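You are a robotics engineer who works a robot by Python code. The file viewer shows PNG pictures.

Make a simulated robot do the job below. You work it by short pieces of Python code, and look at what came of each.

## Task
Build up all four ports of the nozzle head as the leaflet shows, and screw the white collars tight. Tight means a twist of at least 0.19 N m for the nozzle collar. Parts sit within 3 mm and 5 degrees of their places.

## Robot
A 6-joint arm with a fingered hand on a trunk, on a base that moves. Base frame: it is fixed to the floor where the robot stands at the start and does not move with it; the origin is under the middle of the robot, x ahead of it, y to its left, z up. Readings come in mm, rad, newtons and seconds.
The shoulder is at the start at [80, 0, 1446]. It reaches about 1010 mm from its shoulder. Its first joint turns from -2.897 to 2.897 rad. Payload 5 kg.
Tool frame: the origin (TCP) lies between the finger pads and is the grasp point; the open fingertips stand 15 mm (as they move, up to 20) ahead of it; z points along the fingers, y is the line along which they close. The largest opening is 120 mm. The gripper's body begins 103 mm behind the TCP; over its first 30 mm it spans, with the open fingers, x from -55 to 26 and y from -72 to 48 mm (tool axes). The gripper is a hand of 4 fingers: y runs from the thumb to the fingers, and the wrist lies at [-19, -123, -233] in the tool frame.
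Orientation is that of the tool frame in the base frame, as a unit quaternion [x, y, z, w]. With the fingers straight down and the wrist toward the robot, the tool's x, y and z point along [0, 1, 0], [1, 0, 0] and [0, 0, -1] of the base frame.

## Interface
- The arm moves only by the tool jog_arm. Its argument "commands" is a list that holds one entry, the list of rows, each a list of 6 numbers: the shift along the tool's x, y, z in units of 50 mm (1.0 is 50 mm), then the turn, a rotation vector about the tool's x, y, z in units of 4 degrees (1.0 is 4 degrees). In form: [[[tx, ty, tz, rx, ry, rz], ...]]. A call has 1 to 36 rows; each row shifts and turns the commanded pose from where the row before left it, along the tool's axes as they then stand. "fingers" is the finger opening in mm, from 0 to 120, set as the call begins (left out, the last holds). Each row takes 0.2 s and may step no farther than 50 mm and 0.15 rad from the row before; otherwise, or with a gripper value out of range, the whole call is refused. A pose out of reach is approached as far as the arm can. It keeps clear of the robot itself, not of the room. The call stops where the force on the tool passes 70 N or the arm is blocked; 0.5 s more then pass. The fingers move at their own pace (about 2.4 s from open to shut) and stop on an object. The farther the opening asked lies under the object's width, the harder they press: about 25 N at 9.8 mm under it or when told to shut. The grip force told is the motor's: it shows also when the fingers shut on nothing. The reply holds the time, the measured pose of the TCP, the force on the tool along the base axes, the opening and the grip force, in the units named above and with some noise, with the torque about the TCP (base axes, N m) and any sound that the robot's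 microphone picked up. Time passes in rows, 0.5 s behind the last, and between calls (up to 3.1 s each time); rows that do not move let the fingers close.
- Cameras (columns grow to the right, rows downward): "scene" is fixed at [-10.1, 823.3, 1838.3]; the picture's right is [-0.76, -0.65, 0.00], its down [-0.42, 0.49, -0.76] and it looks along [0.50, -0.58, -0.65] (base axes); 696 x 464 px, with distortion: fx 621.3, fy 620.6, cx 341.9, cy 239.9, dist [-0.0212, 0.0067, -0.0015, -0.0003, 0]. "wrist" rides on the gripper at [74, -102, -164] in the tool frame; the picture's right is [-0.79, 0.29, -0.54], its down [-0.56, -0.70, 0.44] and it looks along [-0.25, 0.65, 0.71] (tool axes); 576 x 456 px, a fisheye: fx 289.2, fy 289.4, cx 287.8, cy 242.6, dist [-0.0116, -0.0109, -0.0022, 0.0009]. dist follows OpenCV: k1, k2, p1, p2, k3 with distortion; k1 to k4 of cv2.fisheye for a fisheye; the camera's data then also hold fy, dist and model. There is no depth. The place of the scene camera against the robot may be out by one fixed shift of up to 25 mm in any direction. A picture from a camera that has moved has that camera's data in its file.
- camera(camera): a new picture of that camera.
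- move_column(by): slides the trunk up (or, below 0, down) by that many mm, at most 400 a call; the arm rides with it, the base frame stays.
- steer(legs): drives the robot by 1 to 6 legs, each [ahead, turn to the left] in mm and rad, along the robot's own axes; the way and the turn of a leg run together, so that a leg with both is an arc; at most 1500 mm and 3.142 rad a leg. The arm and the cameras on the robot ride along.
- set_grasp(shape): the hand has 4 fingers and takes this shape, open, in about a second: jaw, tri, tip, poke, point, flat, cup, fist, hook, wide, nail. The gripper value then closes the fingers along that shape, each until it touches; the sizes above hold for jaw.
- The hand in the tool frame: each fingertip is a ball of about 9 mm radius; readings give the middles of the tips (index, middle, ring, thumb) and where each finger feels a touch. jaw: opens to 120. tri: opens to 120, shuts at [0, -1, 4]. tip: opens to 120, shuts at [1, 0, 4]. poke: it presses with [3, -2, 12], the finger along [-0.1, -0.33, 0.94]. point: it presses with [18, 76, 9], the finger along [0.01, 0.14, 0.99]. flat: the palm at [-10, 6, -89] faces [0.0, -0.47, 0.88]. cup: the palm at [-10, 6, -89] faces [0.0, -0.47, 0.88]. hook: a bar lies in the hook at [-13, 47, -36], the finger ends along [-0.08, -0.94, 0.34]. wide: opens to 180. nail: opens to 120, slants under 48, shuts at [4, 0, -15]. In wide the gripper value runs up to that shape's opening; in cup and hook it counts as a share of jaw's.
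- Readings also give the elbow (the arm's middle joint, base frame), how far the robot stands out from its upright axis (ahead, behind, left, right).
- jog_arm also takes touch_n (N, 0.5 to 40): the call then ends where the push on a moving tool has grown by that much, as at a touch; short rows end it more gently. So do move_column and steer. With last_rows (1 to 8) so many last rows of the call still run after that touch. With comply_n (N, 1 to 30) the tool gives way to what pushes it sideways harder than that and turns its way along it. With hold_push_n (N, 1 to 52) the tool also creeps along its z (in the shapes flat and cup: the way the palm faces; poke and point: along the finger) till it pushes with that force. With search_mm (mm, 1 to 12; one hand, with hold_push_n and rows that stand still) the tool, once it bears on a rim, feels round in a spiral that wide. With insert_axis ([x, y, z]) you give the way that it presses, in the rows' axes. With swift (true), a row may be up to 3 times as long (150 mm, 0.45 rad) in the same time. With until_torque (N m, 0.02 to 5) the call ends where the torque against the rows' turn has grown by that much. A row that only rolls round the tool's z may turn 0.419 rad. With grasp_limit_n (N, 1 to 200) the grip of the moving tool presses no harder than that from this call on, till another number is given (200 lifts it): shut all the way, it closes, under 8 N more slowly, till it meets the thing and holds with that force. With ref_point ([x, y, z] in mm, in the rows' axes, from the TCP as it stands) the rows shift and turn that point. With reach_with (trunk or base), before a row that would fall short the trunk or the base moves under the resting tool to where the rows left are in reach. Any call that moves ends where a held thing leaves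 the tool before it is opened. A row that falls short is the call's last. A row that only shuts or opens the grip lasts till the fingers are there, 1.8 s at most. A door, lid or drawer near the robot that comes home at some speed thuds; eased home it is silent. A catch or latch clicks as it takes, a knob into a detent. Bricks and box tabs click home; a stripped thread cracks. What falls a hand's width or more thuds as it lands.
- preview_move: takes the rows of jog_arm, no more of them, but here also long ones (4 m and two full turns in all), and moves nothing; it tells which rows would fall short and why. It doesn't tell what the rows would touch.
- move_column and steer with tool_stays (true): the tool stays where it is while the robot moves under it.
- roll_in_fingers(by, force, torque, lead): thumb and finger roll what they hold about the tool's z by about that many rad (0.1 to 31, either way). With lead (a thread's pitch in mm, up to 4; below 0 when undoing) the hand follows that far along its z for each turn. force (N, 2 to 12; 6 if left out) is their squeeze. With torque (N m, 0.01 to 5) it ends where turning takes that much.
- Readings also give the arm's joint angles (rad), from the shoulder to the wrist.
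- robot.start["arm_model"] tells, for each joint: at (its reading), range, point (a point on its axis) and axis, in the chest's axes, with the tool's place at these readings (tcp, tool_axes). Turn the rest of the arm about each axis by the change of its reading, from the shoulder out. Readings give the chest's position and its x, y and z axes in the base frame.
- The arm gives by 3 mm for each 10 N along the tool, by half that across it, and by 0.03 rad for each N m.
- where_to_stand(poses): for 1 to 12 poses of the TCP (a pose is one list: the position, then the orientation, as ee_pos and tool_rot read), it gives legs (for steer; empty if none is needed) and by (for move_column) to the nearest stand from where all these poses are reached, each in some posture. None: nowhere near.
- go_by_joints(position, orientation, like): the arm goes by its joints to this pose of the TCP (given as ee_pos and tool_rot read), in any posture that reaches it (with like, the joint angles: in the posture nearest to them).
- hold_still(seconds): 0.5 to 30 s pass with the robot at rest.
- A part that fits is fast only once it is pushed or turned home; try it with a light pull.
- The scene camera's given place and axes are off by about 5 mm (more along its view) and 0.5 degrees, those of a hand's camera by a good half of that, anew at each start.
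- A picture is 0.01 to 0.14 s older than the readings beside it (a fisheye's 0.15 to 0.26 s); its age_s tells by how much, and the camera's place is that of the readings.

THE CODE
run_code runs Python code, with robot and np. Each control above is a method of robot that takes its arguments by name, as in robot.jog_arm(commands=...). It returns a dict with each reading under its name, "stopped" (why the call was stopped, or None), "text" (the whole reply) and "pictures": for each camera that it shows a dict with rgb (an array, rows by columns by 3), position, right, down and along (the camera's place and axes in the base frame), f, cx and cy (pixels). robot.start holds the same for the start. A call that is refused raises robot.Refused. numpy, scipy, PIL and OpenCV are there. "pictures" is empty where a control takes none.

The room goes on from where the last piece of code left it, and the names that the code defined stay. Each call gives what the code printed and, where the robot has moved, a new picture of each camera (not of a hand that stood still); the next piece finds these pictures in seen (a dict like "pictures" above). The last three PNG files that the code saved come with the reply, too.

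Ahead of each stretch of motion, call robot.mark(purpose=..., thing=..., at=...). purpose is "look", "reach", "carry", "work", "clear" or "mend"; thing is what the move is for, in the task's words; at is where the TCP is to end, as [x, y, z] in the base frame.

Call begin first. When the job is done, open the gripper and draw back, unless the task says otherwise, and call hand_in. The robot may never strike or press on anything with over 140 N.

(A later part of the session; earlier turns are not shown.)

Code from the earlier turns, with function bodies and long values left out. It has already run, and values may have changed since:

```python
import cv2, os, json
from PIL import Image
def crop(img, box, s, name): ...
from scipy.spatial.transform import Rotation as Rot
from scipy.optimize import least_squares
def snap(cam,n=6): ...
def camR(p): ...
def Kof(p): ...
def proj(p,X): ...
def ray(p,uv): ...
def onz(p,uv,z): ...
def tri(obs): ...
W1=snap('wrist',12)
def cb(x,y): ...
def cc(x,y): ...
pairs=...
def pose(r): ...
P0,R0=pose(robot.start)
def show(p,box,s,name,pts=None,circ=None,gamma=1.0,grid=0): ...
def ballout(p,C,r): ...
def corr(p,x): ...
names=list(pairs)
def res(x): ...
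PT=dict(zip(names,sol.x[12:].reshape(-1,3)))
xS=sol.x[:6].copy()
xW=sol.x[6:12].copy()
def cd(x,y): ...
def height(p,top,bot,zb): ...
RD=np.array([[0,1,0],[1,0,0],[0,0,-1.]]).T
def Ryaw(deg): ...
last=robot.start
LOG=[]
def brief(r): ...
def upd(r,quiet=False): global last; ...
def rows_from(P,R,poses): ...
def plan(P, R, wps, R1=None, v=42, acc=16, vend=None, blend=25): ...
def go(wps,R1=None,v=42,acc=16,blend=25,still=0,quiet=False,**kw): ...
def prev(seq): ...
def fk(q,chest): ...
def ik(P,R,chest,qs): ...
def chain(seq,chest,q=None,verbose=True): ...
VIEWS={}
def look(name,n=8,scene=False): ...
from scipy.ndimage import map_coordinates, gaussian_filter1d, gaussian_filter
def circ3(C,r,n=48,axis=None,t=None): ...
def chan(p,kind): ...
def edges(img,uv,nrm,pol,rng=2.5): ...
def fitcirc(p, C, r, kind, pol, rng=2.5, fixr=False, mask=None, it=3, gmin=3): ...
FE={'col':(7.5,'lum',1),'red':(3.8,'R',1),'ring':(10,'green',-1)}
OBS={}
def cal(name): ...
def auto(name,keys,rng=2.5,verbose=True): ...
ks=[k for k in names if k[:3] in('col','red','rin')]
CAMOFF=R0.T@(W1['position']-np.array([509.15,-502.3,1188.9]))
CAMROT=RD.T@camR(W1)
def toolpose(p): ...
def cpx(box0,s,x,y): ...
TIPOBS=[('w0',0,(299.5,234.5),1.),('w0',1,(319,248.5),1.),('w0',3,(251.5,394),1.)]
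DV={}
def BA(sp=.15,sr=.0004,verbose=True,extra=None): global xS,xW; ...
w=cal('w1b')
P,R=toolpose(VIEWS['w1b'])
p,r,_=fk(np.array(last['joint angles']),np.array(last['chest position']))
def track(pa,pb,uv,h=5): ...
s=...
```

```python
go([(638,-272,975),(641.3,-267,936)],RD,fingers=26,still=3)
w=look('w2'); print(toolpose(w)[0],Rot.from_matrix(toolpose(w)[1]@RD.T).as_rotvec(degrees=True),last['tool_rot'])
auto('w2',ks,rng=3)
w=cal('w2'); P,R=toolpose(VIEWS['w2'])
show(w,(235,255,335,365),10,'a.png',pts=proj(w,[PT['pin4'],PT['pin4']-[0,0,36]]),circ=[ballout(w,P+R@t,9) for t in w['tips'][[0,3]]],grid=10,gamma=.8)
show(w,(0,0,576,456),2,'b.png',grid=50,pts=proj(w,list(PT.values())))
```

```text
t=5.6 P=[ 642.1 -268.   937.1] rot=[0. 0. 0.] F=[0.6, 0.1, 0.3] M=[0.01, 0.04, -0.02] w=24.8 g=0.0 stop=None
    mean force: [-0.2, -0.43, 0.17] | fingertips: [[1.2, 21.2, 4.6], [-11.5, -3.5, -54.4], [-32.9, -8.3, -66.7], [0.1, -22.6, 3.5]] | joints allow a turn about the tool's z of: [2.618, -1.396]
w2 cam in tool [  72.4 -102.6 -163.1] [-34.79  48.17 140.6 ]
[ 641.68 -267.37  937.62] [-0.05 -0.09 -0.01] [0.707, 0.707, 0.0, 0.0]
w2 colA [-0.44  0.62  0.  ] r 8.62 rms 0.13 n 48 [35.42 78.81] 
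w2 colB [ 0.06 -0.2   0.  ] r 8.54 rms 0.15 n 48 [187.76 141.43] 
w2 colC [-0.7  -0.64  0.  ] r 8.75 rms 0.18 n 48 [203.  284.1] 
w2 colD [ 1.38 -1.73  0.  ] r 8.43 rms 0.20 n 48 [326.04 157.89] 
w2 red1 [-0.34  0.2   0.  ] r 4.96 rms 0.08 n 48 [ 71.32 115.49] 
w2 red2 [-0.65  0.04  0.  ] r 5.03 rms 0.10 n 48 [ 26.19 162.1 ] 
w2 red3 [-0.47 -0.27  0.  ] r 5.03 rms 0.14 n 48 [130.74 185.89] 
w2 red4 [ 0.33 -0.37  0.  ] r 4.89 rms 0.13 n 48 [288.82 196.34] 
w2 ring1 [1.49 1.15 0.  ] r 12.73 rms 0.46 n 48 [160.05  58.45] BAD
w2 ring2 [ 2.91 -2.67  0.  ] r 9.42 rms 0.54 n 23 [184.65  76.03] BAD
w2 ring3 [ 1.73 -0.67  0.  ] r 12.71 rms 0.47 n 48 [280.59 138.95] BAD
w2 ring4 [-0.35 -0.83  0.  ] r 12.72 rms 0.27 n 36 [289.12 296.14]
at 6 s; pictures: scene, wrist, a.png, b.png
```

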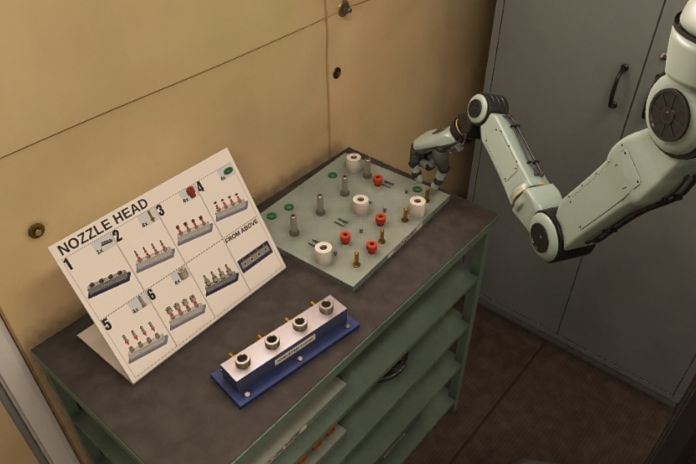

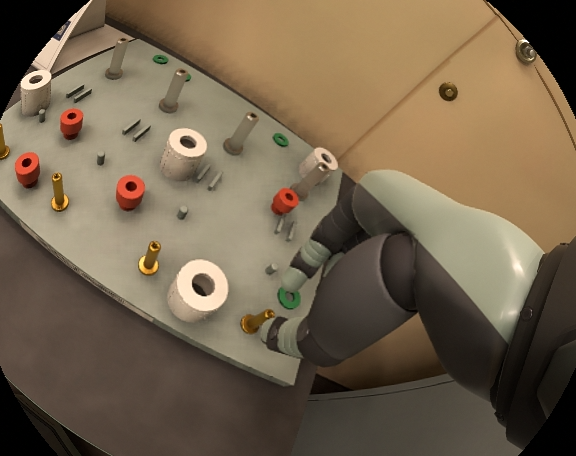

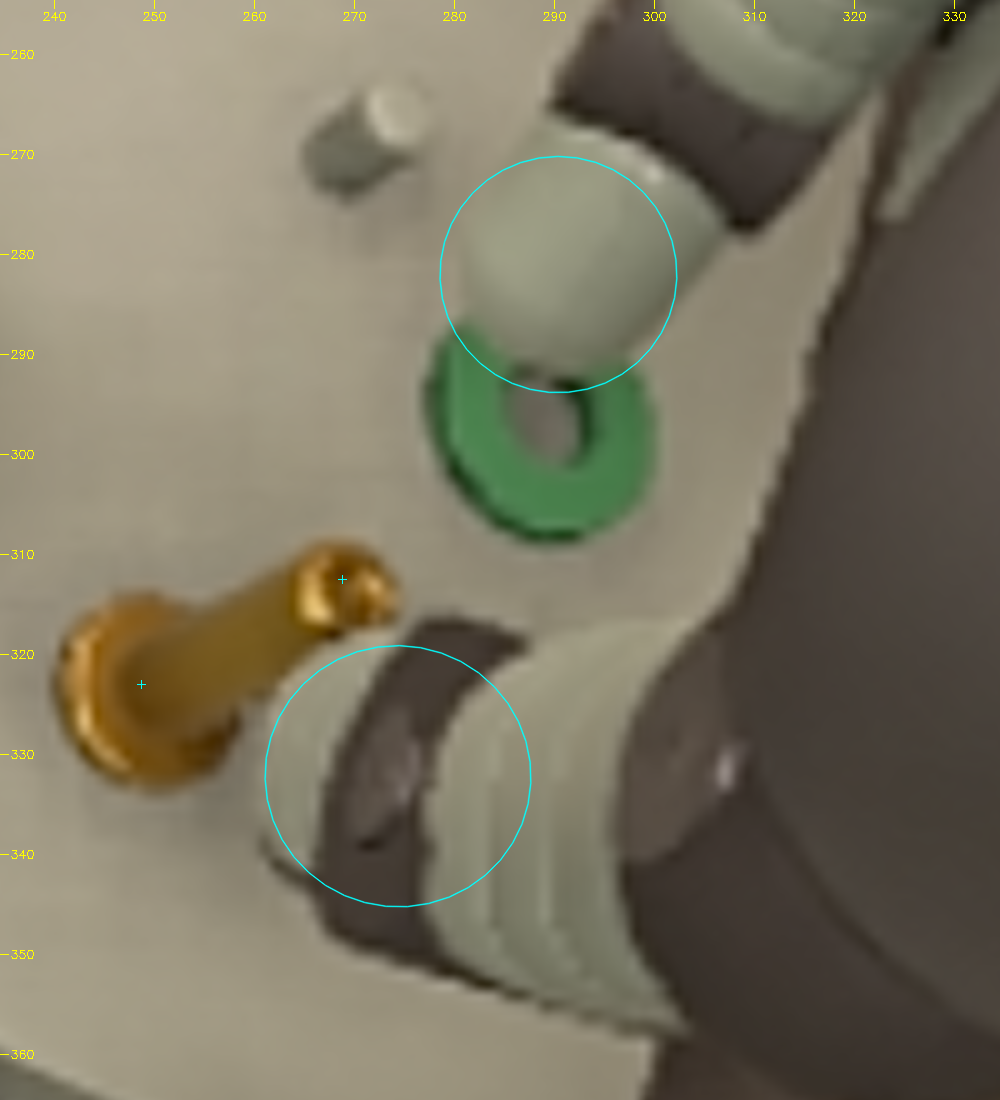

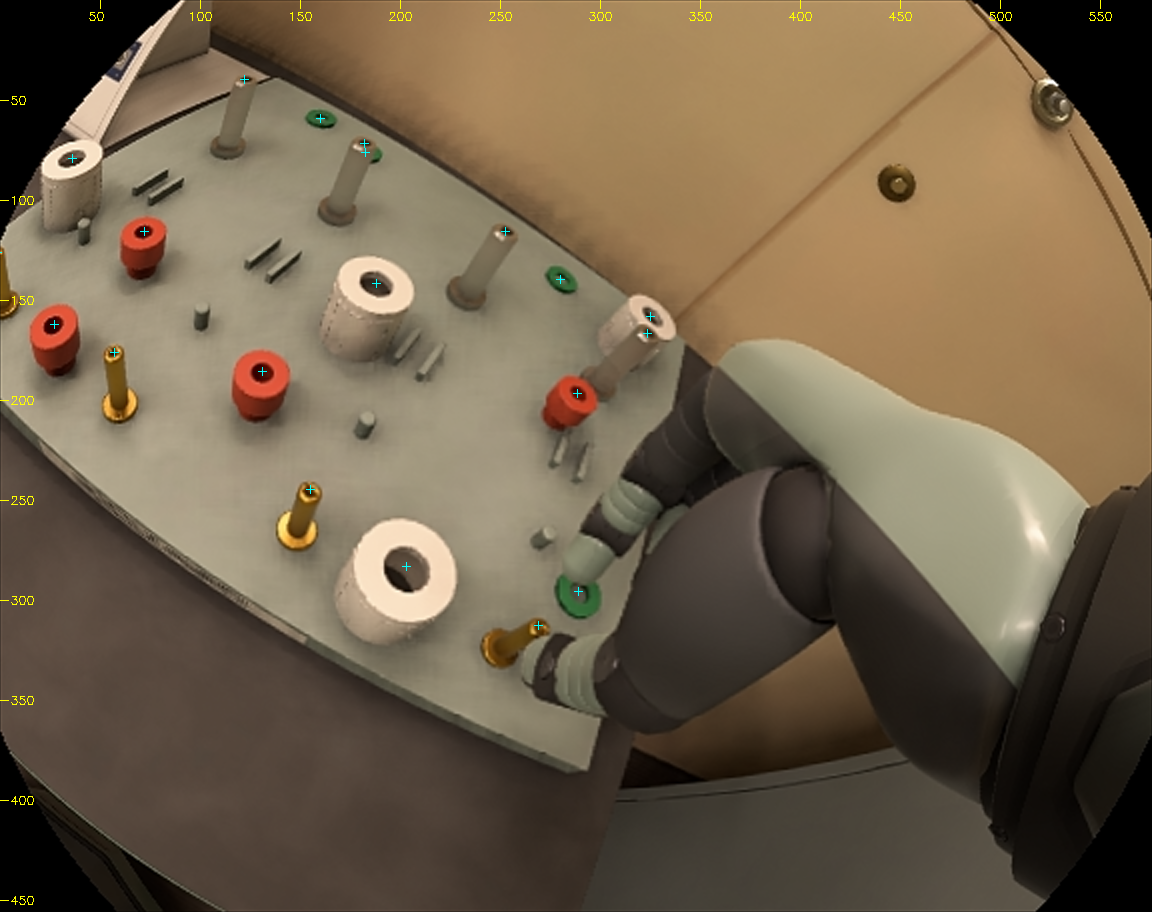

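```python
OBS.pop(('w2','ring4'),None)
def fitflange(name,k,dz=-35.5,r=8):
    p=cal(name); C=PT[k]+[0,0,dz]; top=proj(p,PT[k])[0]; c=proj(p,C)[0]; d=(top-c)/np.linalg.norm(top-c)
    def mask(t,E):
        e=E-c; return ~((e@d>0)&(np.abs(e@np.array([d[1],-d[0]]))<6))
    return fitcirc(p,C,r,'brass',-1,mask=mask)
for v in ['w1b','w2']:
    for k in ['pin2','pin3','pin4']:
        f=fitflange(v,k); print(v,k,f)
        f=fitcirc(cal(v),PT[k],4,'brass',-1); print('   top',f)
w=cal('w2')
a=show(w,(40,160,80,220),12,None,grid=10); b=show(w,(132,228,172,288),12,None,grid=10); c=show(w,(108,162,153,222),12,None,grid=10)
Image.fromarray(np.hstack([a,b,c])).save('a.png')
```

```text
w1b pin2 {'C': array([632.21, -66.79, 877.81]), 'r': np.float64(9.418544716959952), 'uv': array([ 58.26, 209.76]), 'rms': np.float64(0.11195752484675493), 'n': 32}
   top {'C': array([632.03, -66.87, 913.31]), 'r': np.float64(2.0961486979950394), 'uv': array([ 55.65, 193.01]), 'rms': np.float64(0.1969573258066603), 'n': 48}
w1b pin3 {'C': array([ 637.35, -166.58,  877.82]), 'r': np.float64(9.644112462647433), 'uv': array([117.1 , 252.74]), 'rms': np.float64(0.18433569479624914), 'n': 34}
   top {'C': array([ 636.61, -166.49,  913.32]), 'r': np.float64(2.1957781270956107), 'uv': array([118.14, 239.33]), 'rms': np.float64(0.2660074939940847), 'n': 48}
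w1b pin4 {'C': array([ 641.59, -266.26,  877.81]), 'r': np.float64(8.914148091544133), 'uv': array([186.31, 296.9 ]), 'rms': np.float64(0.2520616045563515), 'n': 34}
   top {'C': array([ 641.56, -266.48,  913.31]), 'r': np.float64(2.181746400298281), 'uv': array([194.39, 287.62]), 'rms': np.float64(0.19885050232005225), 'n': 48}
w2 pin2 {'C': array([631.49, -66.8 , 877.81]), 'r': np.float64(9.316906402723061), 'uv': array([ 59.46, 201.7 ]), 'rms': np.float64(0.17273688905238707), 'n': 37}
   top {'C': array([631.79, -68.2 , 913.31]), 'r': np.float64(3.5545802037405463), 'uv': array([ 57.73, 176.24]), 'rms': np.float64(0.5723716577255565), 'n': 43}
w2 pin3 {'C': array([ 636.51, -167.03,  877.82]), 'r': np.float64(9.261958009317198), 'uv': array([147.93, 264.32]), 'rms': np.float64(0.191847816261778), 'n': 39}
   top {'C': array([ 637.07, -167.92,  913.32]), 'r': np.float64(3.337796405155942), 'uv': array([156.07, 245.18]), 'rms': np.float64(0.5846342828954644), 'n': 46}
w2 pin4 {'C': array([ 640.61, -267.  ,  877.81]), 'r': np.float64(8.600719844572238), 'uv': array([249.1, 323.9]), 'rms': np.float64(0.41309001725808536), 'n': 38}
   top {'C': array([ 641.4 , -267.88,  913.31]), 'r': np.float64(3.1336627460809496), 'uv': array([270.29, 313.37]), 'rms': np.float64(0.4155253964142016), 'n': 46}
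at 6 s; pictures: a.png
```

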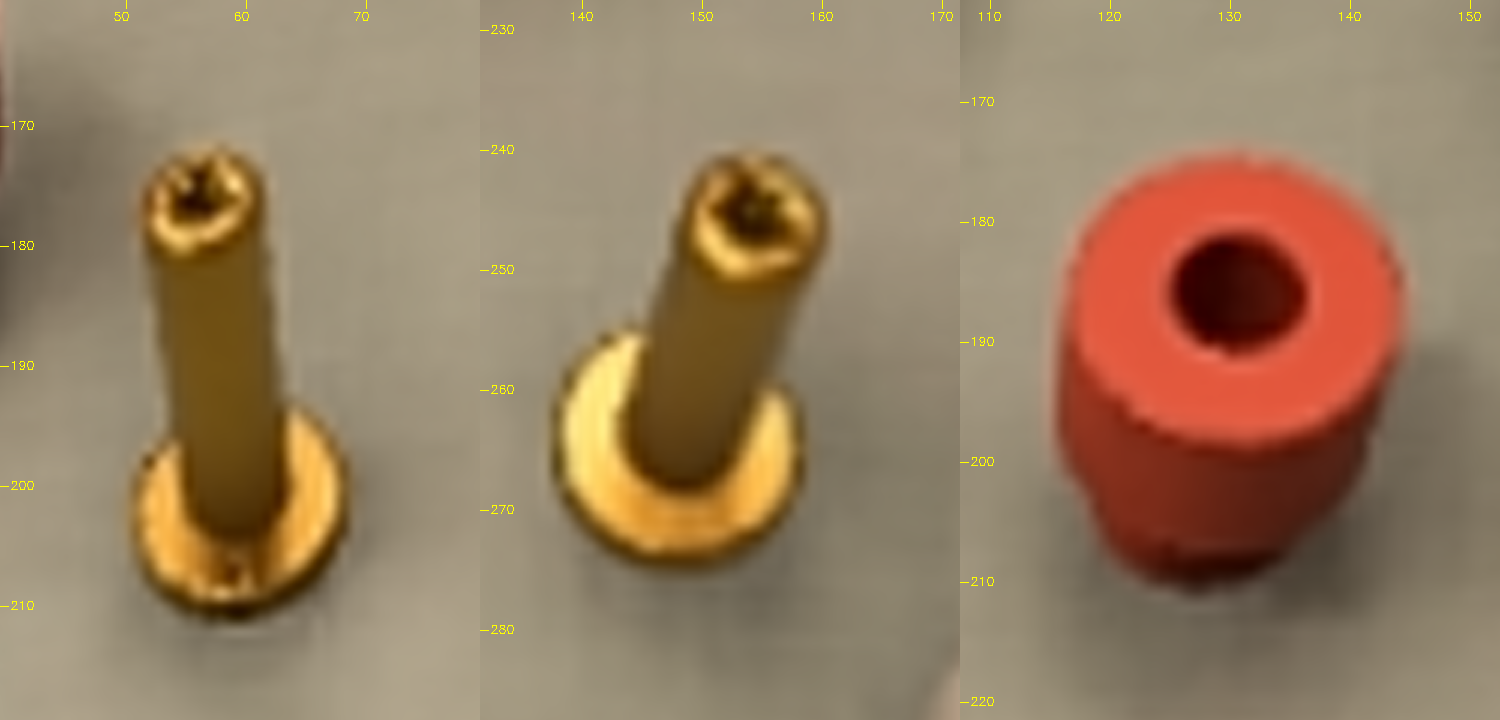

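```python
def basis(axis):
    axis=np.array(axis,float)/np.linalg.norm(axis); a=np.array([1.,0,0])-axis*axis[0]; a/=np.linalg.norm(a); return a,np.cross(axis,a),axis
def cpoints(p,top,axis,prof,n=40):
    # prof: (r,z) from the top downward; returns points, a second point along the outline, centres
    a,b,c=basis(axis); top=np.array(top,float); d=p['position']-top; h=d@c; D=np.hypot(d@a,d@b); ph=np.arctan2(d@b,d@a)
    X=[];X2=[];Cn=[];ids=[]
    t=np.linspace(0,2*np.pi,n,endpoint=False)+ph
    U=lambda t:np.outer(np.cos(t),a)+np.outer(np.sin(t),b)
    for i,(r,z) in enumerate(prof):
        C=top+c*z; X.append(C+r*U(t)); X2.append(C+r*U(t+.01)); Cn.append(np.tile(C,(n,1))); ids+=[i]*n
    for i,((r1,z1),(r2,z2)) in enumerate(zip(prof[:-1],prof[1:])):
        m=14; f=(np.arange(m)+.5)/m
        flat=abs(z1-z2)<1e-6
        rh=r1 if flat else r1+(r2-r1)*(h-z1)/(z2-z1); al=np.arccos(np.clip(rh/D,-1,1))
        for sg in(1,-1):
            u=U(np.array([ph+sg*al]))[0]; zz=z1+(z2-z1)*f; rr=r1+(r2-r1)*f; C=top+np.outer(zz,c)
            X.append(C+np.outer(rr,u)); X2.append(X[-1]+.01*(c*(z2-z1)+u*(r2-r1))+1e-4*c); Cn.append(C); ids+=[(-1 if flat or abs(z1-z2)<3.5 else 100+i)]*m
    return np.vstack(X),np.vstack(X2),np.vstack(Cn),np.array(ids)
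def silmask(p,top,axis,prof,s=8):
    a,b,c=basis(axis); cs=[proj(p,circ3(np.array(top)+c*z,r,60,c)) for r,z in prof]; allp=np.vstack(cs); o=allp.min(0)-5; sz=((allp.max(0)+5-o)*s).astype(int)
    M=np.zeros((sz[1],sz[0]),np.uint8)
    for u,v in zip(cs[:-1],cs[1:]): cv2.fillConvexPoly(M,cv2.convexHull(np.round((np.vstack([u,v])-o)*s).astype(np.int32)),1)
    def inside(q):
        j=np.round((q-o)*s).astype(int); return M[np.clip(j[:,1],0,sz[1]-1),np.clip(j[:,0],0,sz[0]-1)]>0
    cnt=max(cv2.findContours(M,cv2.RETR_EXTERNAL,cv2.CHAIN_APPROX_NONE)[0],key=len)[:,0,:]/s+o
    return inside,cnt
def measure(p,top,axis,prof,kind,pol,rng,excl=None,gmin=4,thr=None):
    X,X2,Cn,ids=cpoints(p,top,axis,prof); uv=proj(p,X); tg=proj(p,X2)-uv; n=np.c_[tg[:,1],-tg[:,0]]; n/=np.maximum(np.linalg.norm(n,axis=1),1e-12)[:,None]
    n*=np.sign(np.sum(n*(uv-proj(p,Cn)),1))[:,None]
    ins,_=silmask(p,top,axis,prof); tt=np.c_[n[:,1],-n[:,0]]
    ok=(ids>=0)&~ins(uv+n*.3)&~ins(uv+n*1.5+tt)&~ins(uv+n*1.5-tt)&(uv[:,0]>4)&(uv[:,1]>4)&(uv[:,0]<p['rgb'].shape[1]-4)
    if excl is not None: ok&=~excl(uv)
    img=chan(p,kind); idx=np.where(ok)[0]
    off,g=edges(img,uv[idx],n[idx],pol,rng); E=uv[idx]+n[idx]*off[:,None]; k=g>gmin
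    if thr is not None:
        q=E-n[idx]*1.5; k&=map_coordinates(img,[q[:,1],q[:,0]],order=1)>thr
    return idx[k],E[k],n[idx][k]
def silfit(items,x0,prior=None,rngs=(3,1.5,1.2),kind='brass',pol=-1,excl=None,gmin=4,thr=None):
    # items: list of (picture, function x -> (top,axis,prof))
    x=np.array(x0,float)
    for rng in rngs:
        ms=[measure(p,*f(x),kind,pol,rng,excl,gmin,thr) for p,f in items]
        def res(x):
            r=[np.sum((proj(p,cpoints(p,*f(x))[0][i])-E)*n,1) for (p,f),(i,E,n) in zip(items,ms)]
            return np.concatenate(r+([prior(x)] if prior else []))
        s=least_squares(res,x,loss='soft_l1',f_scale=.25,x_scale='jac'); x=s.x
    N=sum(len(m[0]) for m in ms)
    return x,dict(rms=float(np.sqrt(np.mean(s.fun[:N]**2))),n=N,ms=ms)
UP=np.array([0,0,1.])
OBS[('w2','pin2')]=(np.array([56.2,175.9]),.35); OBS[('w2','pin3')]=(np.array([154.4,245.3]),.35); OBS[('w2','pin4')]=(np.array([269.6,313.6]),.35)
TIPOBS.append(('w2',0,(290.8,282.0),.8))
BA(sp=.3,sr=.001)
def pinprof(rs,rf,L,tf=2.): return [(rs-.8,0),(rs,-.8),(rs,-L+tf),(rf,-L+tf),(rf,-L)]
pk=['pin2','pin3','pin4']; vs=['w1b','w2']
def calv(name): return corr(VIEWS[name],xW+DV.get(name,np.zeros(6)))
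items=[(calv(v),(lambda x,j=j:([x[5+2*j],x[6+2*j],x[4]],UP,pinprof(*x[:4])))) for v in vs for j in range(3)]
x,info=silfit(items,np.r_[4.2,8.6,38,2,PT['pin2'][2],np.concatenate([PT[k][:2] for k in pk])],prior=lambda x:np.array([(x[3]-2)*.5]))
print(x,info['rms'],info['n'])
def redprof(r1,r2,h1,h,hc=1.): return [(r1,0),(r1,-h1),(r2,-h1-hc),(r2,-h)]
rk=['red1','red2','red3']
items=[(calv(v),(lambda x,j=j:([x[5+2*j],x[6+2*j],x[4]],UP,redprof(*x[:4])))) for v in vs for j in range(3)]
xr,info=silfit(items,np.r_[12.3,8.5,16,26,PT['red2'][2],np.concatenate([PT[k][:2] for k in rk])],kind='red')
print(xr,info['rms'],info['n'])
w=calv('w2')
show(w,(5,95,175,285),6,'a.png',circ=[silmask(w,[x[5+2*j],x[6+2*j],x[4]],UP,pinprof(*x[:4]))[1] for j in range(2)]+[silmask(w,[xr[5+2*j],xr[6+2*j],xr[4]],UP,redprof(*xr[:4]))[1] for j in range(3)])
```

```text
cost 10.7525146176779 S [ 2.32 10.53 -6.07] [-5.07  2.16 11.86] W [-1.05 -1.55 -0.82] [ 4.82 -0.98  0.97]
  w0 rms 0.11 [-0.03  0.04] [-0.01 -0.16  0.06  0.25  0.53  0.24]
  w0_s rms 0.09 [-0.02 -0.02] 
  w1b rms 0.06 [ 0.01 -0.  ] [ 0.14  0.37 -0.28  0.09 -0.12 -0.17]
  w2 rms 0.05 [ 0. -0.] [-0.12 -0.1   0.17 -0.31 -0.26  0.09]
  w0tip0 rms 0.51 [-0.05 -0.72] 
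  w0tip1 rms 0.52 [-0.31 -0.67] 
  w0tip3 rms 0.70 [0.91 0.39] 
  w1btip0 rms 0.26 [-0.14  0.34] 
  w2tip0 rms 0.23 [-0.33 -0.01] 
colA [694.11  65.35 914.89]; colB [ 742.81 -127.46  914.9 ]; colC [ 631.5  -211.34  914.89]; colD [ 875.44 -262.45  914.92]; noz1 [808.94  41.84 932.86]; noz2 [814.41 -58.53 932.86]; noz3 [ 819.04 -158.01  932.86]; noz4 [ 823.95 -257.46  932.86]; pin1 [625.26  31.11 914.73]; pin2 [630.19 -67.75 914.73]; pin3 [ 635.36 -167.    914.74]; pin4 [ 640.05 -266.5   914.74]; red1 [694.45 -11.12 902.9 ]; red2 [626.31 -24.28 902.93]; red3 [ 672.54 -117.32  902.9 ]; red4 [ 778.46 -243.47  902.88]; ring1 [899.05  29.05 879.75]; ring2 [891.22 -24.4  879.74]; ring3 [ 898.96 -200.29  879.74]; ring4 [ 686.58 -292.64  879.74]; 
[   4.04    9.14   32.11    0.02  911.86  630.26  -67.75  635.22 -167.07  640.1  -266.32] 0.42758750724213457 609
[  12.12    8.74   14.23   23.9   901.75  695.    -10.21  626.55  -23.32  673.13 -116.68] 0.2518779111596373 489
at 6 s; pictures: a.png
```

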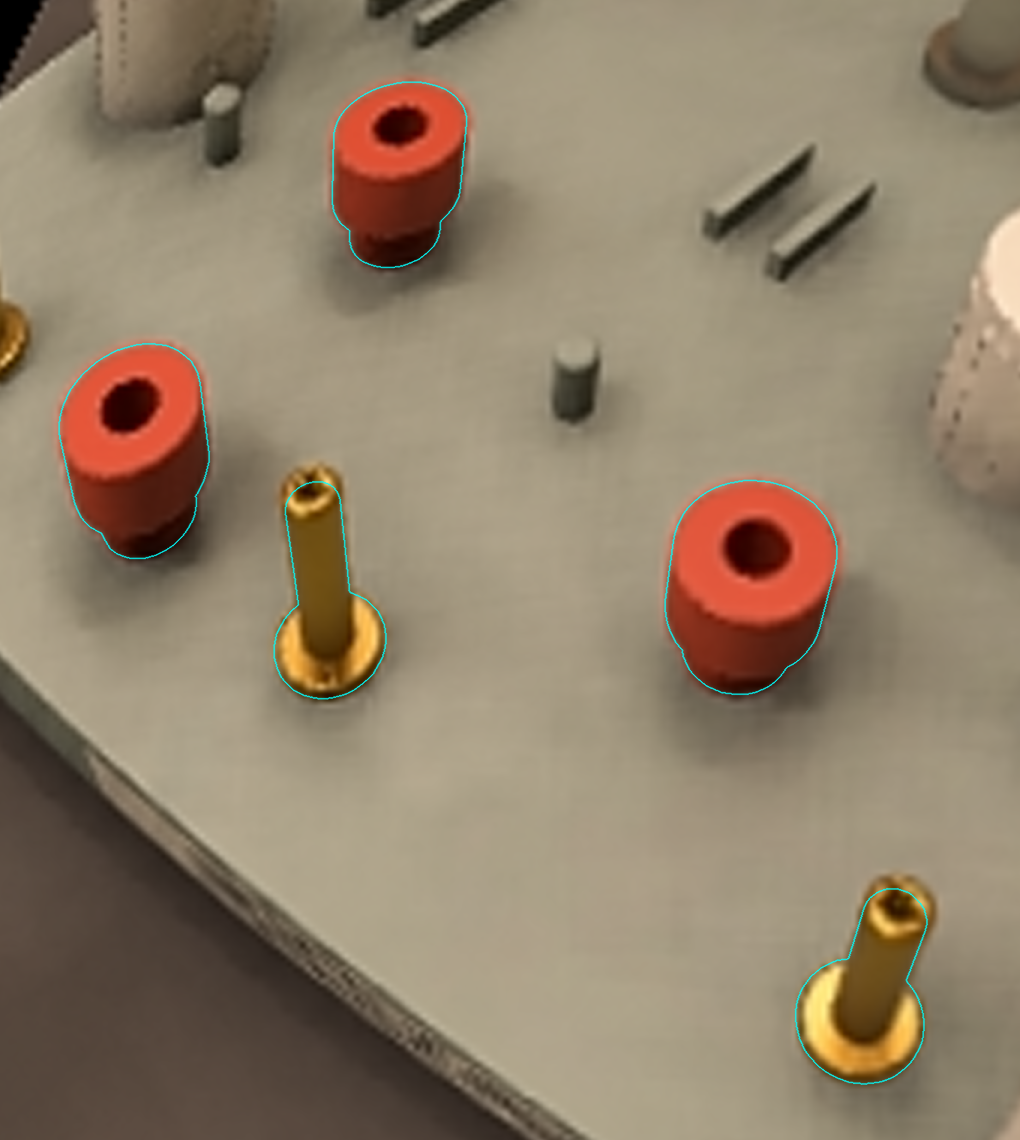

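```python
def curpose():
    p=robot.camera(camera='wrist')['pictures']['wrist']; return toolpose(p)
def go(wps,R1=None,v=42,acc=16,blend=25,still=0,quiet=False,**kw):
    P,R=curpose(); wps=np.atleast_2d(np.array(wps,float))
    rows=rows_from(P,R,plan(P,R,wps,R1,v,acc,blend=blend))+[[0.]*6]*still
    r=upd(robot.jog_arm(commands=[rows],**kw),quiet)
    P,R=curpose(); print('    cam-pose',P,Rot.from_matrix(R@RD.T).as_rotvec(degrees=True),'miss',P-wps[-1])
    return r
def grip(w,n=1,**kw): return upd(robot.jog_arm(commands=[[[0.]*6]*n],fingers=w,**kw))
go([(640.3,-267.0,913.4)],RD,v=12,acc=8,still=1)
w=look('w3'); w=cal('w3'); P,R=toolpose(w)
show(w,(235,255,335,365),10,'a.png',pts=proj(w,[PT['pin4'],PT['pin4']-[0,0,36]]),grid=10,gamma=.8)
print('pin in tool',toolpose(VIEWS['w3'])[1].T@(PT['pin4']-toolpose(VIEWS['w3'])[0]))
```

```text
t=6.8 P=[ 639.7 -266.1  912.4] rot=[0. 0. 0.] F=[0.4, -0.4, 0.1] M=[-0.01, 0.04, 0.01] w=24.8 g=0.1 stop=None
    fingertips: [[1.2, 21.2, 4.6], [-11.5, -3.5, -54.4], [-32.9, -8.3, -66.7], [0.1, -22.6, 3.5]] | joints allow a turn about the tool's z of: [2.618, -1.396]
    cam-pose [ 641.2  -266.2   912.51] [ 0.01  0.05 -0.01] miss [ 0.9   0.8  -0.89]
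w3 cam in tool [  71.5 -100.3 -163. ] [-34.67  48.02 140.66]
pin in tool [-0.3  -1.15 -2.23]
at 7 s; pictures: scene, wrist, a.png
```

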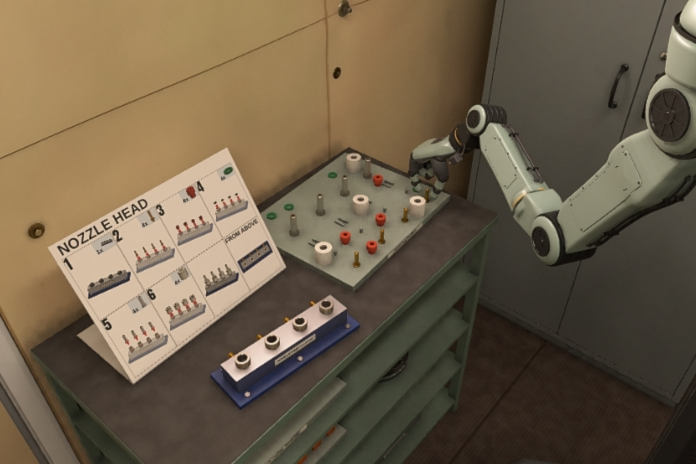

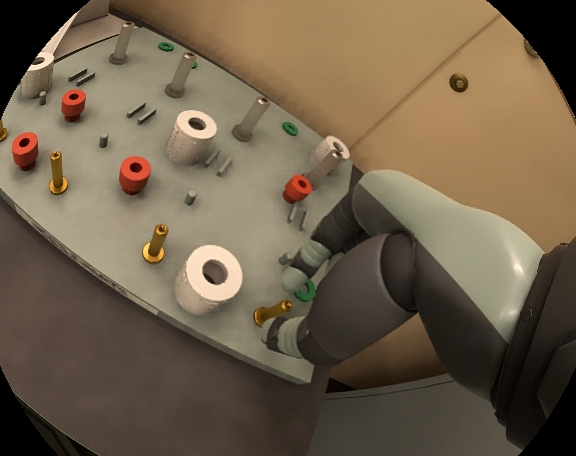

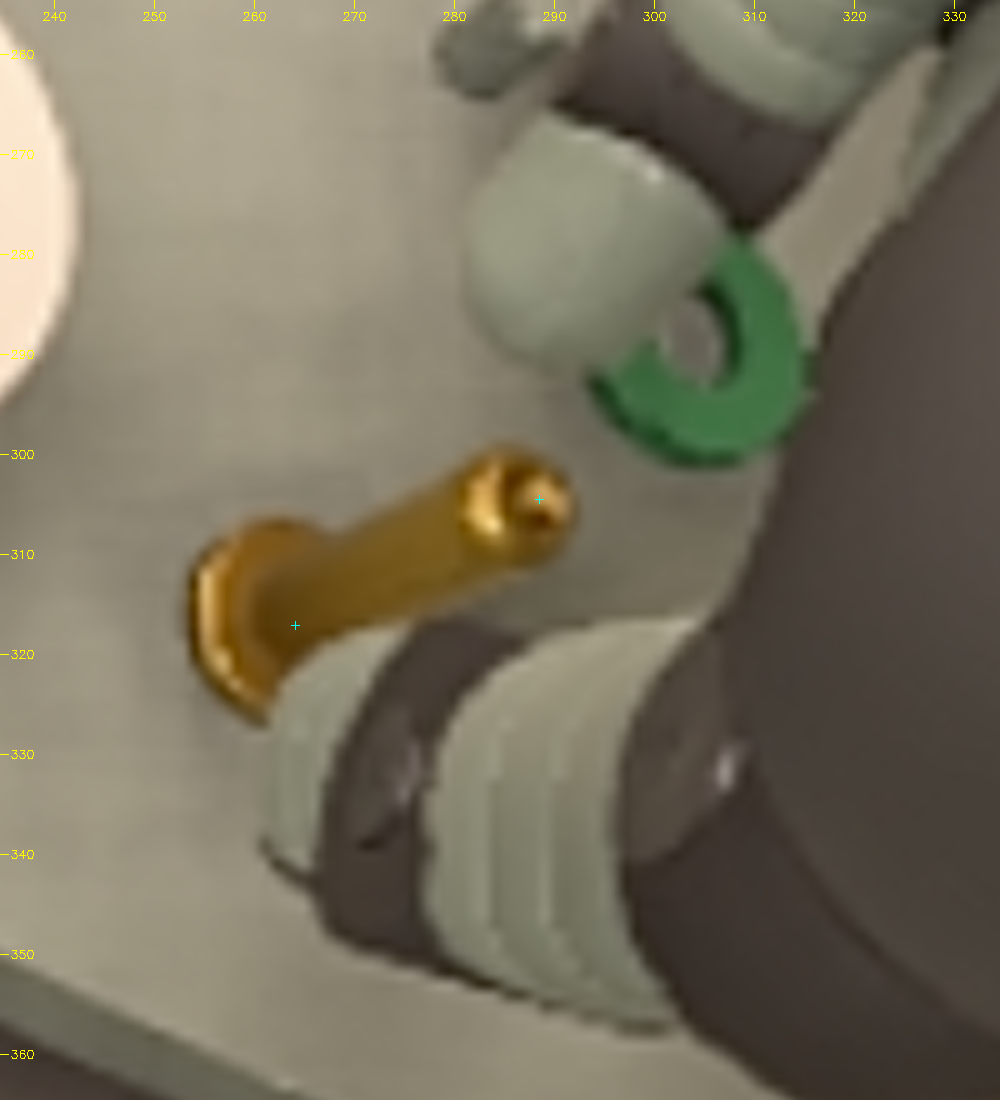

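```python
FE.update({'col':(8.5,'lum',1),'red':(4.9,'R',1)})
LM=[k for k in names if k[:3] in('col','red')]   # landmarks still in place
def handmask(uv):
    poly=np.array([(255,345),(258,318),(275,268),(290,245),(355,165),(576,160),(576,456),(400,456),(300,365)],np.float32)
    return np.array([cv2.pointPolygonTest(poly,(float(a),float(b)),False)>0 for a,b in np.atleast_2d(uv)])
def localize(name,keys=None,verbose=True,store=True,sp=.6,sr=.0012):
    p=VIEWS[name]; keys=LM if keys is None else keys; d=np.zeros(6)
    for it in range(2):
        c=corr(p,xW+d); ob=[]
        for k in keys:
            g=[g for g in FE if k.startswith(g)][0]; r,kind,pol=FE[g]; uv=proj(c,PT[k])[0]
            if not(10<uv[0]<566 and 10<uv[1]<446) or np.hypot(uv[0]-288,uv[1]-243)>300 or handmask(uv)[0]: continue
            f=fitcirc(c,PT[k],r,kind,pol,rng=2.5)
            if f and f['rms']<.25 and f['n']>=40 and abs(f['r']-r)<.7: ob.append((k,f['uv']))
        if not ob: break
        X=np.array([PT[k] for k,_ in ob]); U=np.array([u for _,u in ob])
        s=least_squares(lambda d:np.r_[((proj(corr(p,xW+d),X)-U)/.12).ravel(),d[:3]/sp,d[3:]/sr],d,loss='soft_l1',x_scale='jac'); d=s.x
    DV[name]=d
    if store:
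        for k,u in ob: OBS[(name,k)]=(u,.15)
    P,R=toolpose(corr(p,d))
    if verbose: print(name,'loc',P,Rot.from_matrix(R@RD.T).as_rotvec(degrees=True),'n',len(ob),'rms %.2f'%(np.sqrt(np.mean(s.fun[:2*len(ob)]**2))*.12 if ob else 0))
    return P,R
for v in ['w1b','w2','w3']: P,R=localize(v)
print('pin in tool',R.T@(PT['pin4']-P), proj(calv('w3'),PT['pin4']))
```

```text
w1b loc [ 609.03 -318.65 1040.74] [-0.08  0.   -0.03] n 7 rms 0.05
w2 loc [ 641.76 -267.23  937.45] [-0.05 -0.05 -0.02] n 7 rms 0.05
w3 loc [ 641.36 -266.95  913.57] [-0.01  0.03  0.  ] n 7 rms 0.05
pin in tool [ 0.45 -1.31 -1.16] [[286.71 304.58]]
at 7 s; pictures: none, as the robot has not moved
```

```python
grip(0,n=1,grasp_limit_n=10)
w=look('w4'); P,R=localize('w4'); w=calv('w4')
show(w,(235,255,335,365),10,'a.png',pts=proj(w,[PT['pin4'],PT['pin4']-[0,0,36]]),grid=10,gamma=.8)
print(last['text'])
```

```text
t=8.5 P=[ 639.7 -266.1  912.3] rot=[0. 0. 0.] F=[0.9, 0.3, 0.2] M=[-0.03, -0.02, 0.0] w=1.9 g=9.5 stop=None
    mean force: [-0.14, -0.09, -0.19] | fingertips: [[2.0, 10.0, 6.6], [-11.8, -5.1, -63.8], [-32.8, -8.5, -72.6], [0.3, -12.1, 2.9]] | touch: [[-0.5, 4.2, 5.3], -, -, [-0.6, -4.5, 4.1]] | joints allow a turn about the tool's z of: [2.618, -1.396]
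w4 cam in tool [  71.6 -100.3 -162.9] [-34.68  48.02 140.67]
w4 loc [ 640.75 -266.48  912.62] [-0.05  0.   -0.02] n 6 rms 0.05
clock: 8.5
ee_pos: [639.7, -266.1, 912.3]
tool_rot: [0.707, 0.707, 0.0, 0.0]
contact_force: [0.9, 0.3, 0.2]
mean force: [-0.14, -0.09, -0.19]
moment: [-0.03, -0.02, 0.0]
width: 1.9
gripper_force: 9.5
shape: tip
fingertips: [[2.0, 10.0, 6.6], [-11.8, -5.1, -63.8], [-32.8, -8.5, -72.6], [0.3, -12.1, 2.9]]
touch: [[-0.5, 4.2, 5.3], -, -, [-0.6, -4.5, 4.1]]
joint angles: [0.579, 0.38, 0.0, 1.487, 0.347, -1.319, -0.571]
elbow: [238.0, -99.1, 1085.0]
joints allow a turn about the tool's z of: [2.618, -1.396]
trunk travel left (down, up): [-725.0, 115.0]
robot x, y, heading: [2.6, -3.1, -0.004]
stands out: [693.0, 296.0, 338.0, 340.0]
chest position: [0.9, -0.5, 1445.4]
chest axes: [[1.0, 0.0, -0.0001], [0.0, 1.0, 0.0001], [0.0001, -0.0001, 1.0]]
at 9 s; pictures: scene, wrist, a.png
```

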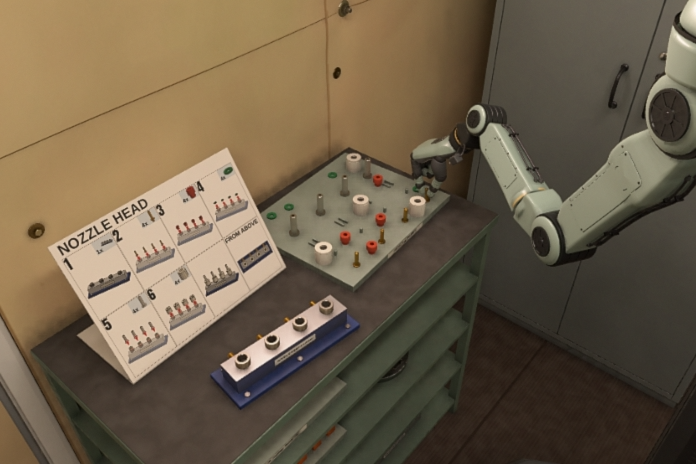

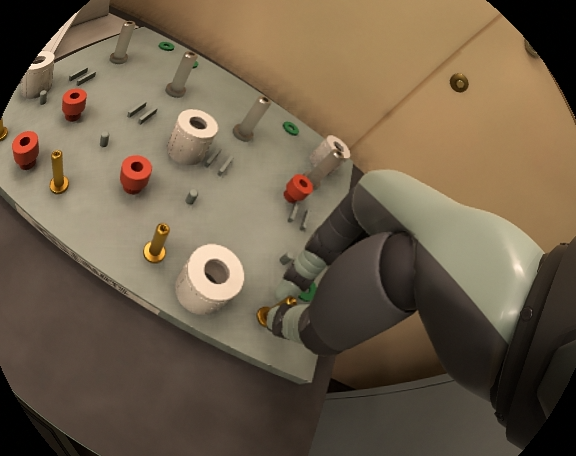

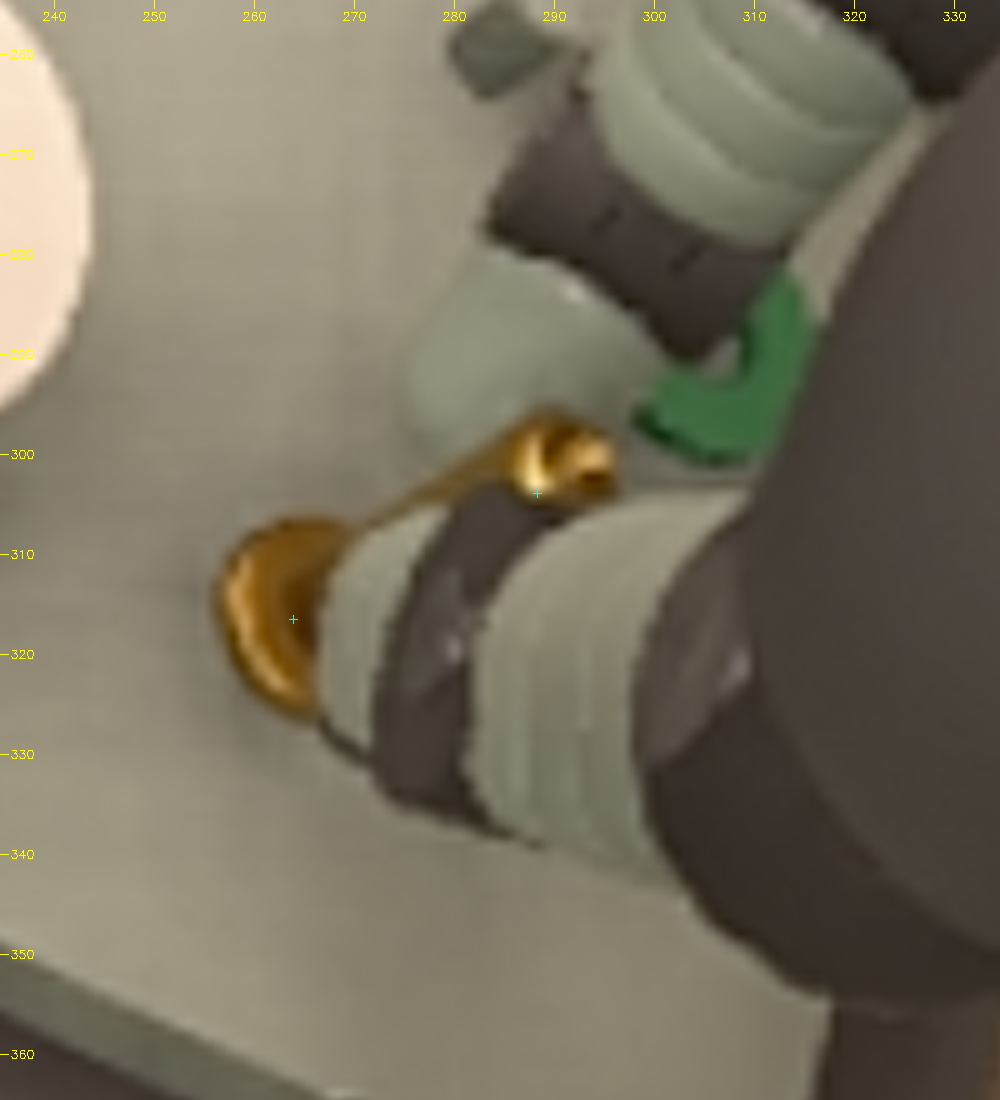

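```python
robot.mark(purpose='carry',thing='brass pin',at=[578,190,945])
go([(640,-266,985),(590,130,1000)],RD,still=3,blend=40)
w=look('w5',scene=True); P,R=localize('w5'); w=calv('w5')
show(w,(235,255,335,365),10,'a.png',grid=10,gamma=.8)
show(w,(0,0,576,456),2,'b.png',grid=50)
```

```text
t=12.1 P=[ 590.4  127.5 1000.8] rot=[0. 0. 0.] F=[-0.3, 0.6, -0.4] M=[-0.01, 0.0, 0.01] w=2.8 g=9.9 stop=None
    mean force: [-0.33, 0.34, -0.35] | fingertips: [[2.0, 8.9, 4.8], [-11.2, -2.5, -69.8], [-32.7, -4.3, -77.1], [0.3, -12.1, 2.9]] | touch: [[1.5, 5.2, 5.2], -, -, [-0.4, -5.4, 4.3]] | joints allow a turn about the tool's z of: [1.047, -1.571]
    cam-pose [589.19 127.84 999.92] [-0.06  0.03 -0.05] miss [-0.81 -2.16 -0.08]
w5 cam in tool [  72.2 -103.  -161.9] [-34.78  48.01 140.66]
w5 loc [589.19 127.84 999.92] [-0.06  0.03 -0.05] n 0 rms 0.00
at 12 s; pictures: scene, wrist, a.png, b.png
```

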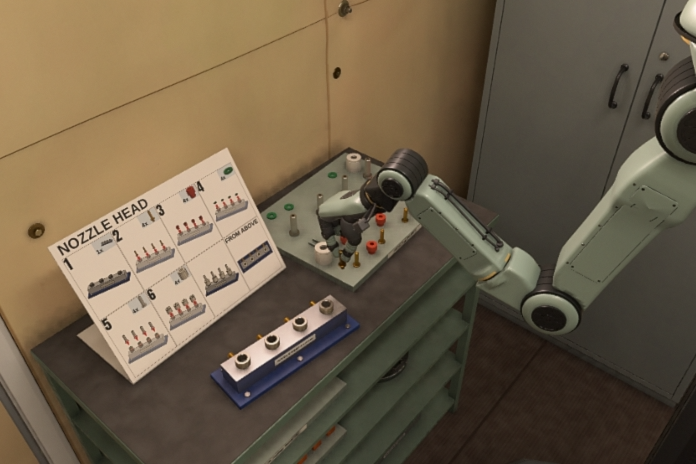

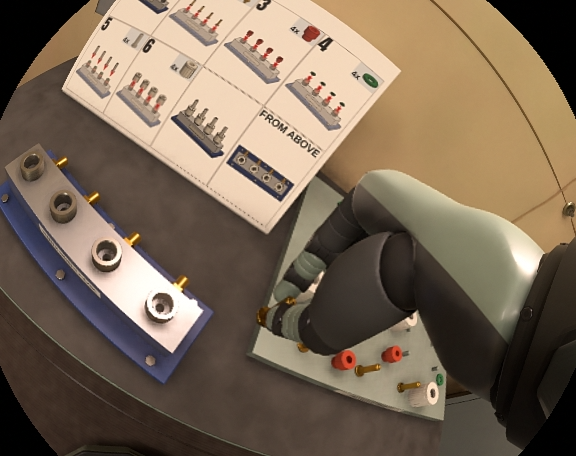

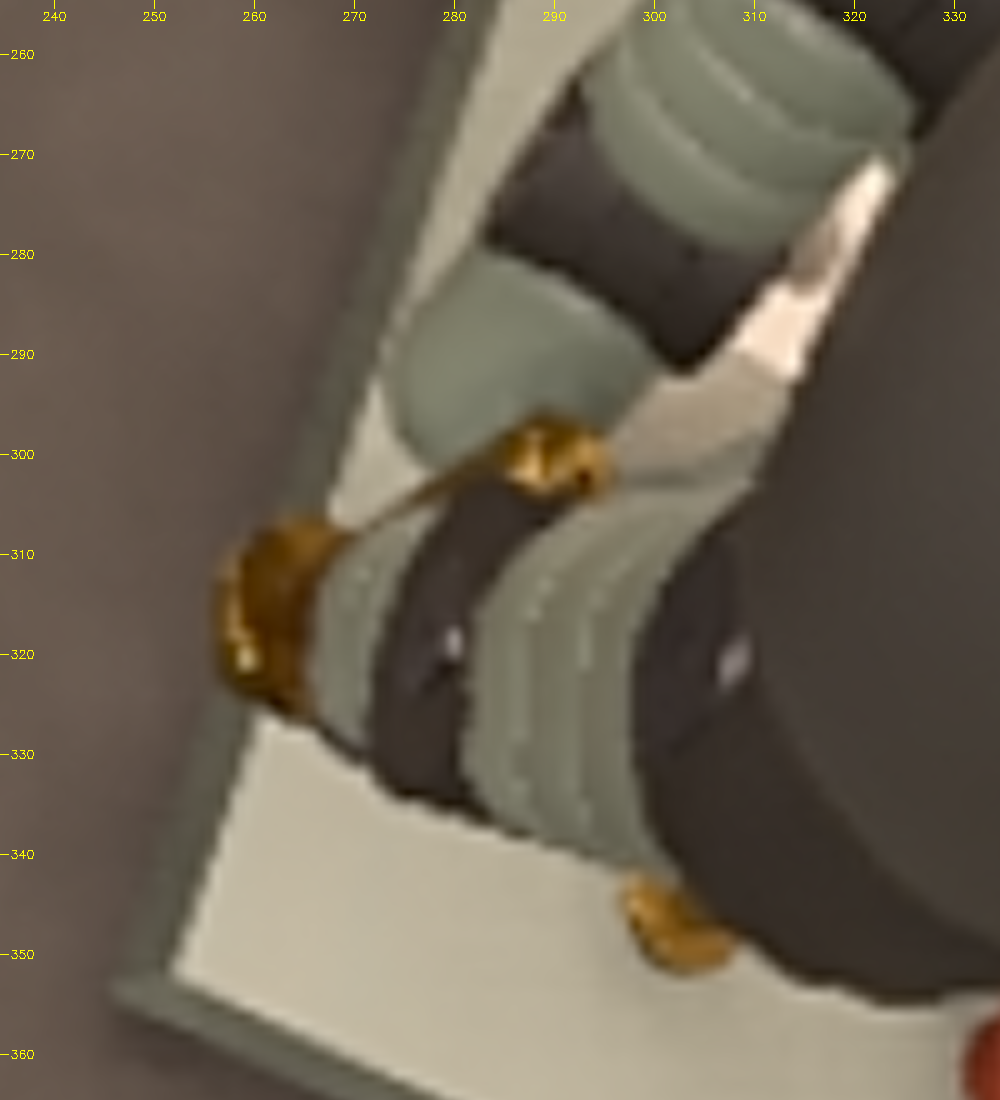

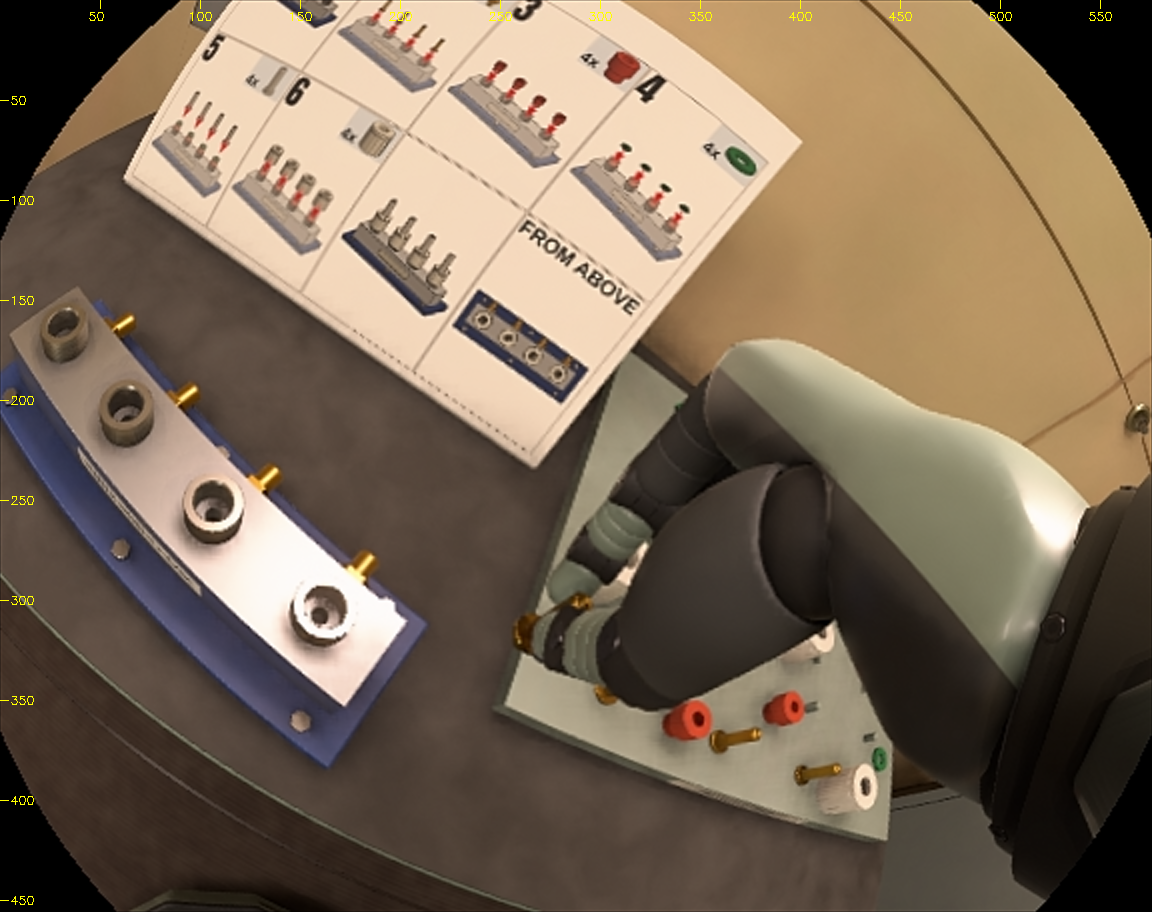

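```python
w=calv('w5')
def rectify(p,target,up,f,size,name=None,gamma=1.):
    z=np.array(target,float)-p['position']; z/=np.linalg.norm(z); x=np.cross(z,up); x/=np.linalg.norm(x); y=np.cross(z,x)
    u,v=np.meshgrid(np.arange(size[0])-size[0]/2,np.arange(size[1])-size[1]/2)
    D=(z[None,None]*f+u[...,None]*x+v[...,None]*y).reshape(-1,3)
    uv=proj(p,p['position']+D).reshape(size[1],size[0],2).astype(np.float32)
    im=cv2.remap(p['f32'],uv[...,0],uv[...,1],cv2.INTER_CUBIC); im=(255*np.clip(im/255,0,1)**gamma).astype(np.uint8)
    if name: Image.fromarray(im).save(name)
    return im
tg=w['position']+ray(w,(235,85))[0]*300
rectify(w,tg,UP,1100,(1500,1100),'a.png')
show(w,(80,215,200,340),9,'b.png',grid=10)
show(w,(0,135,110,235),10,'c.png',grid=10,gamma=.8)
```

```text
at 12 s; pictures: a.png, b.png, c.png
```

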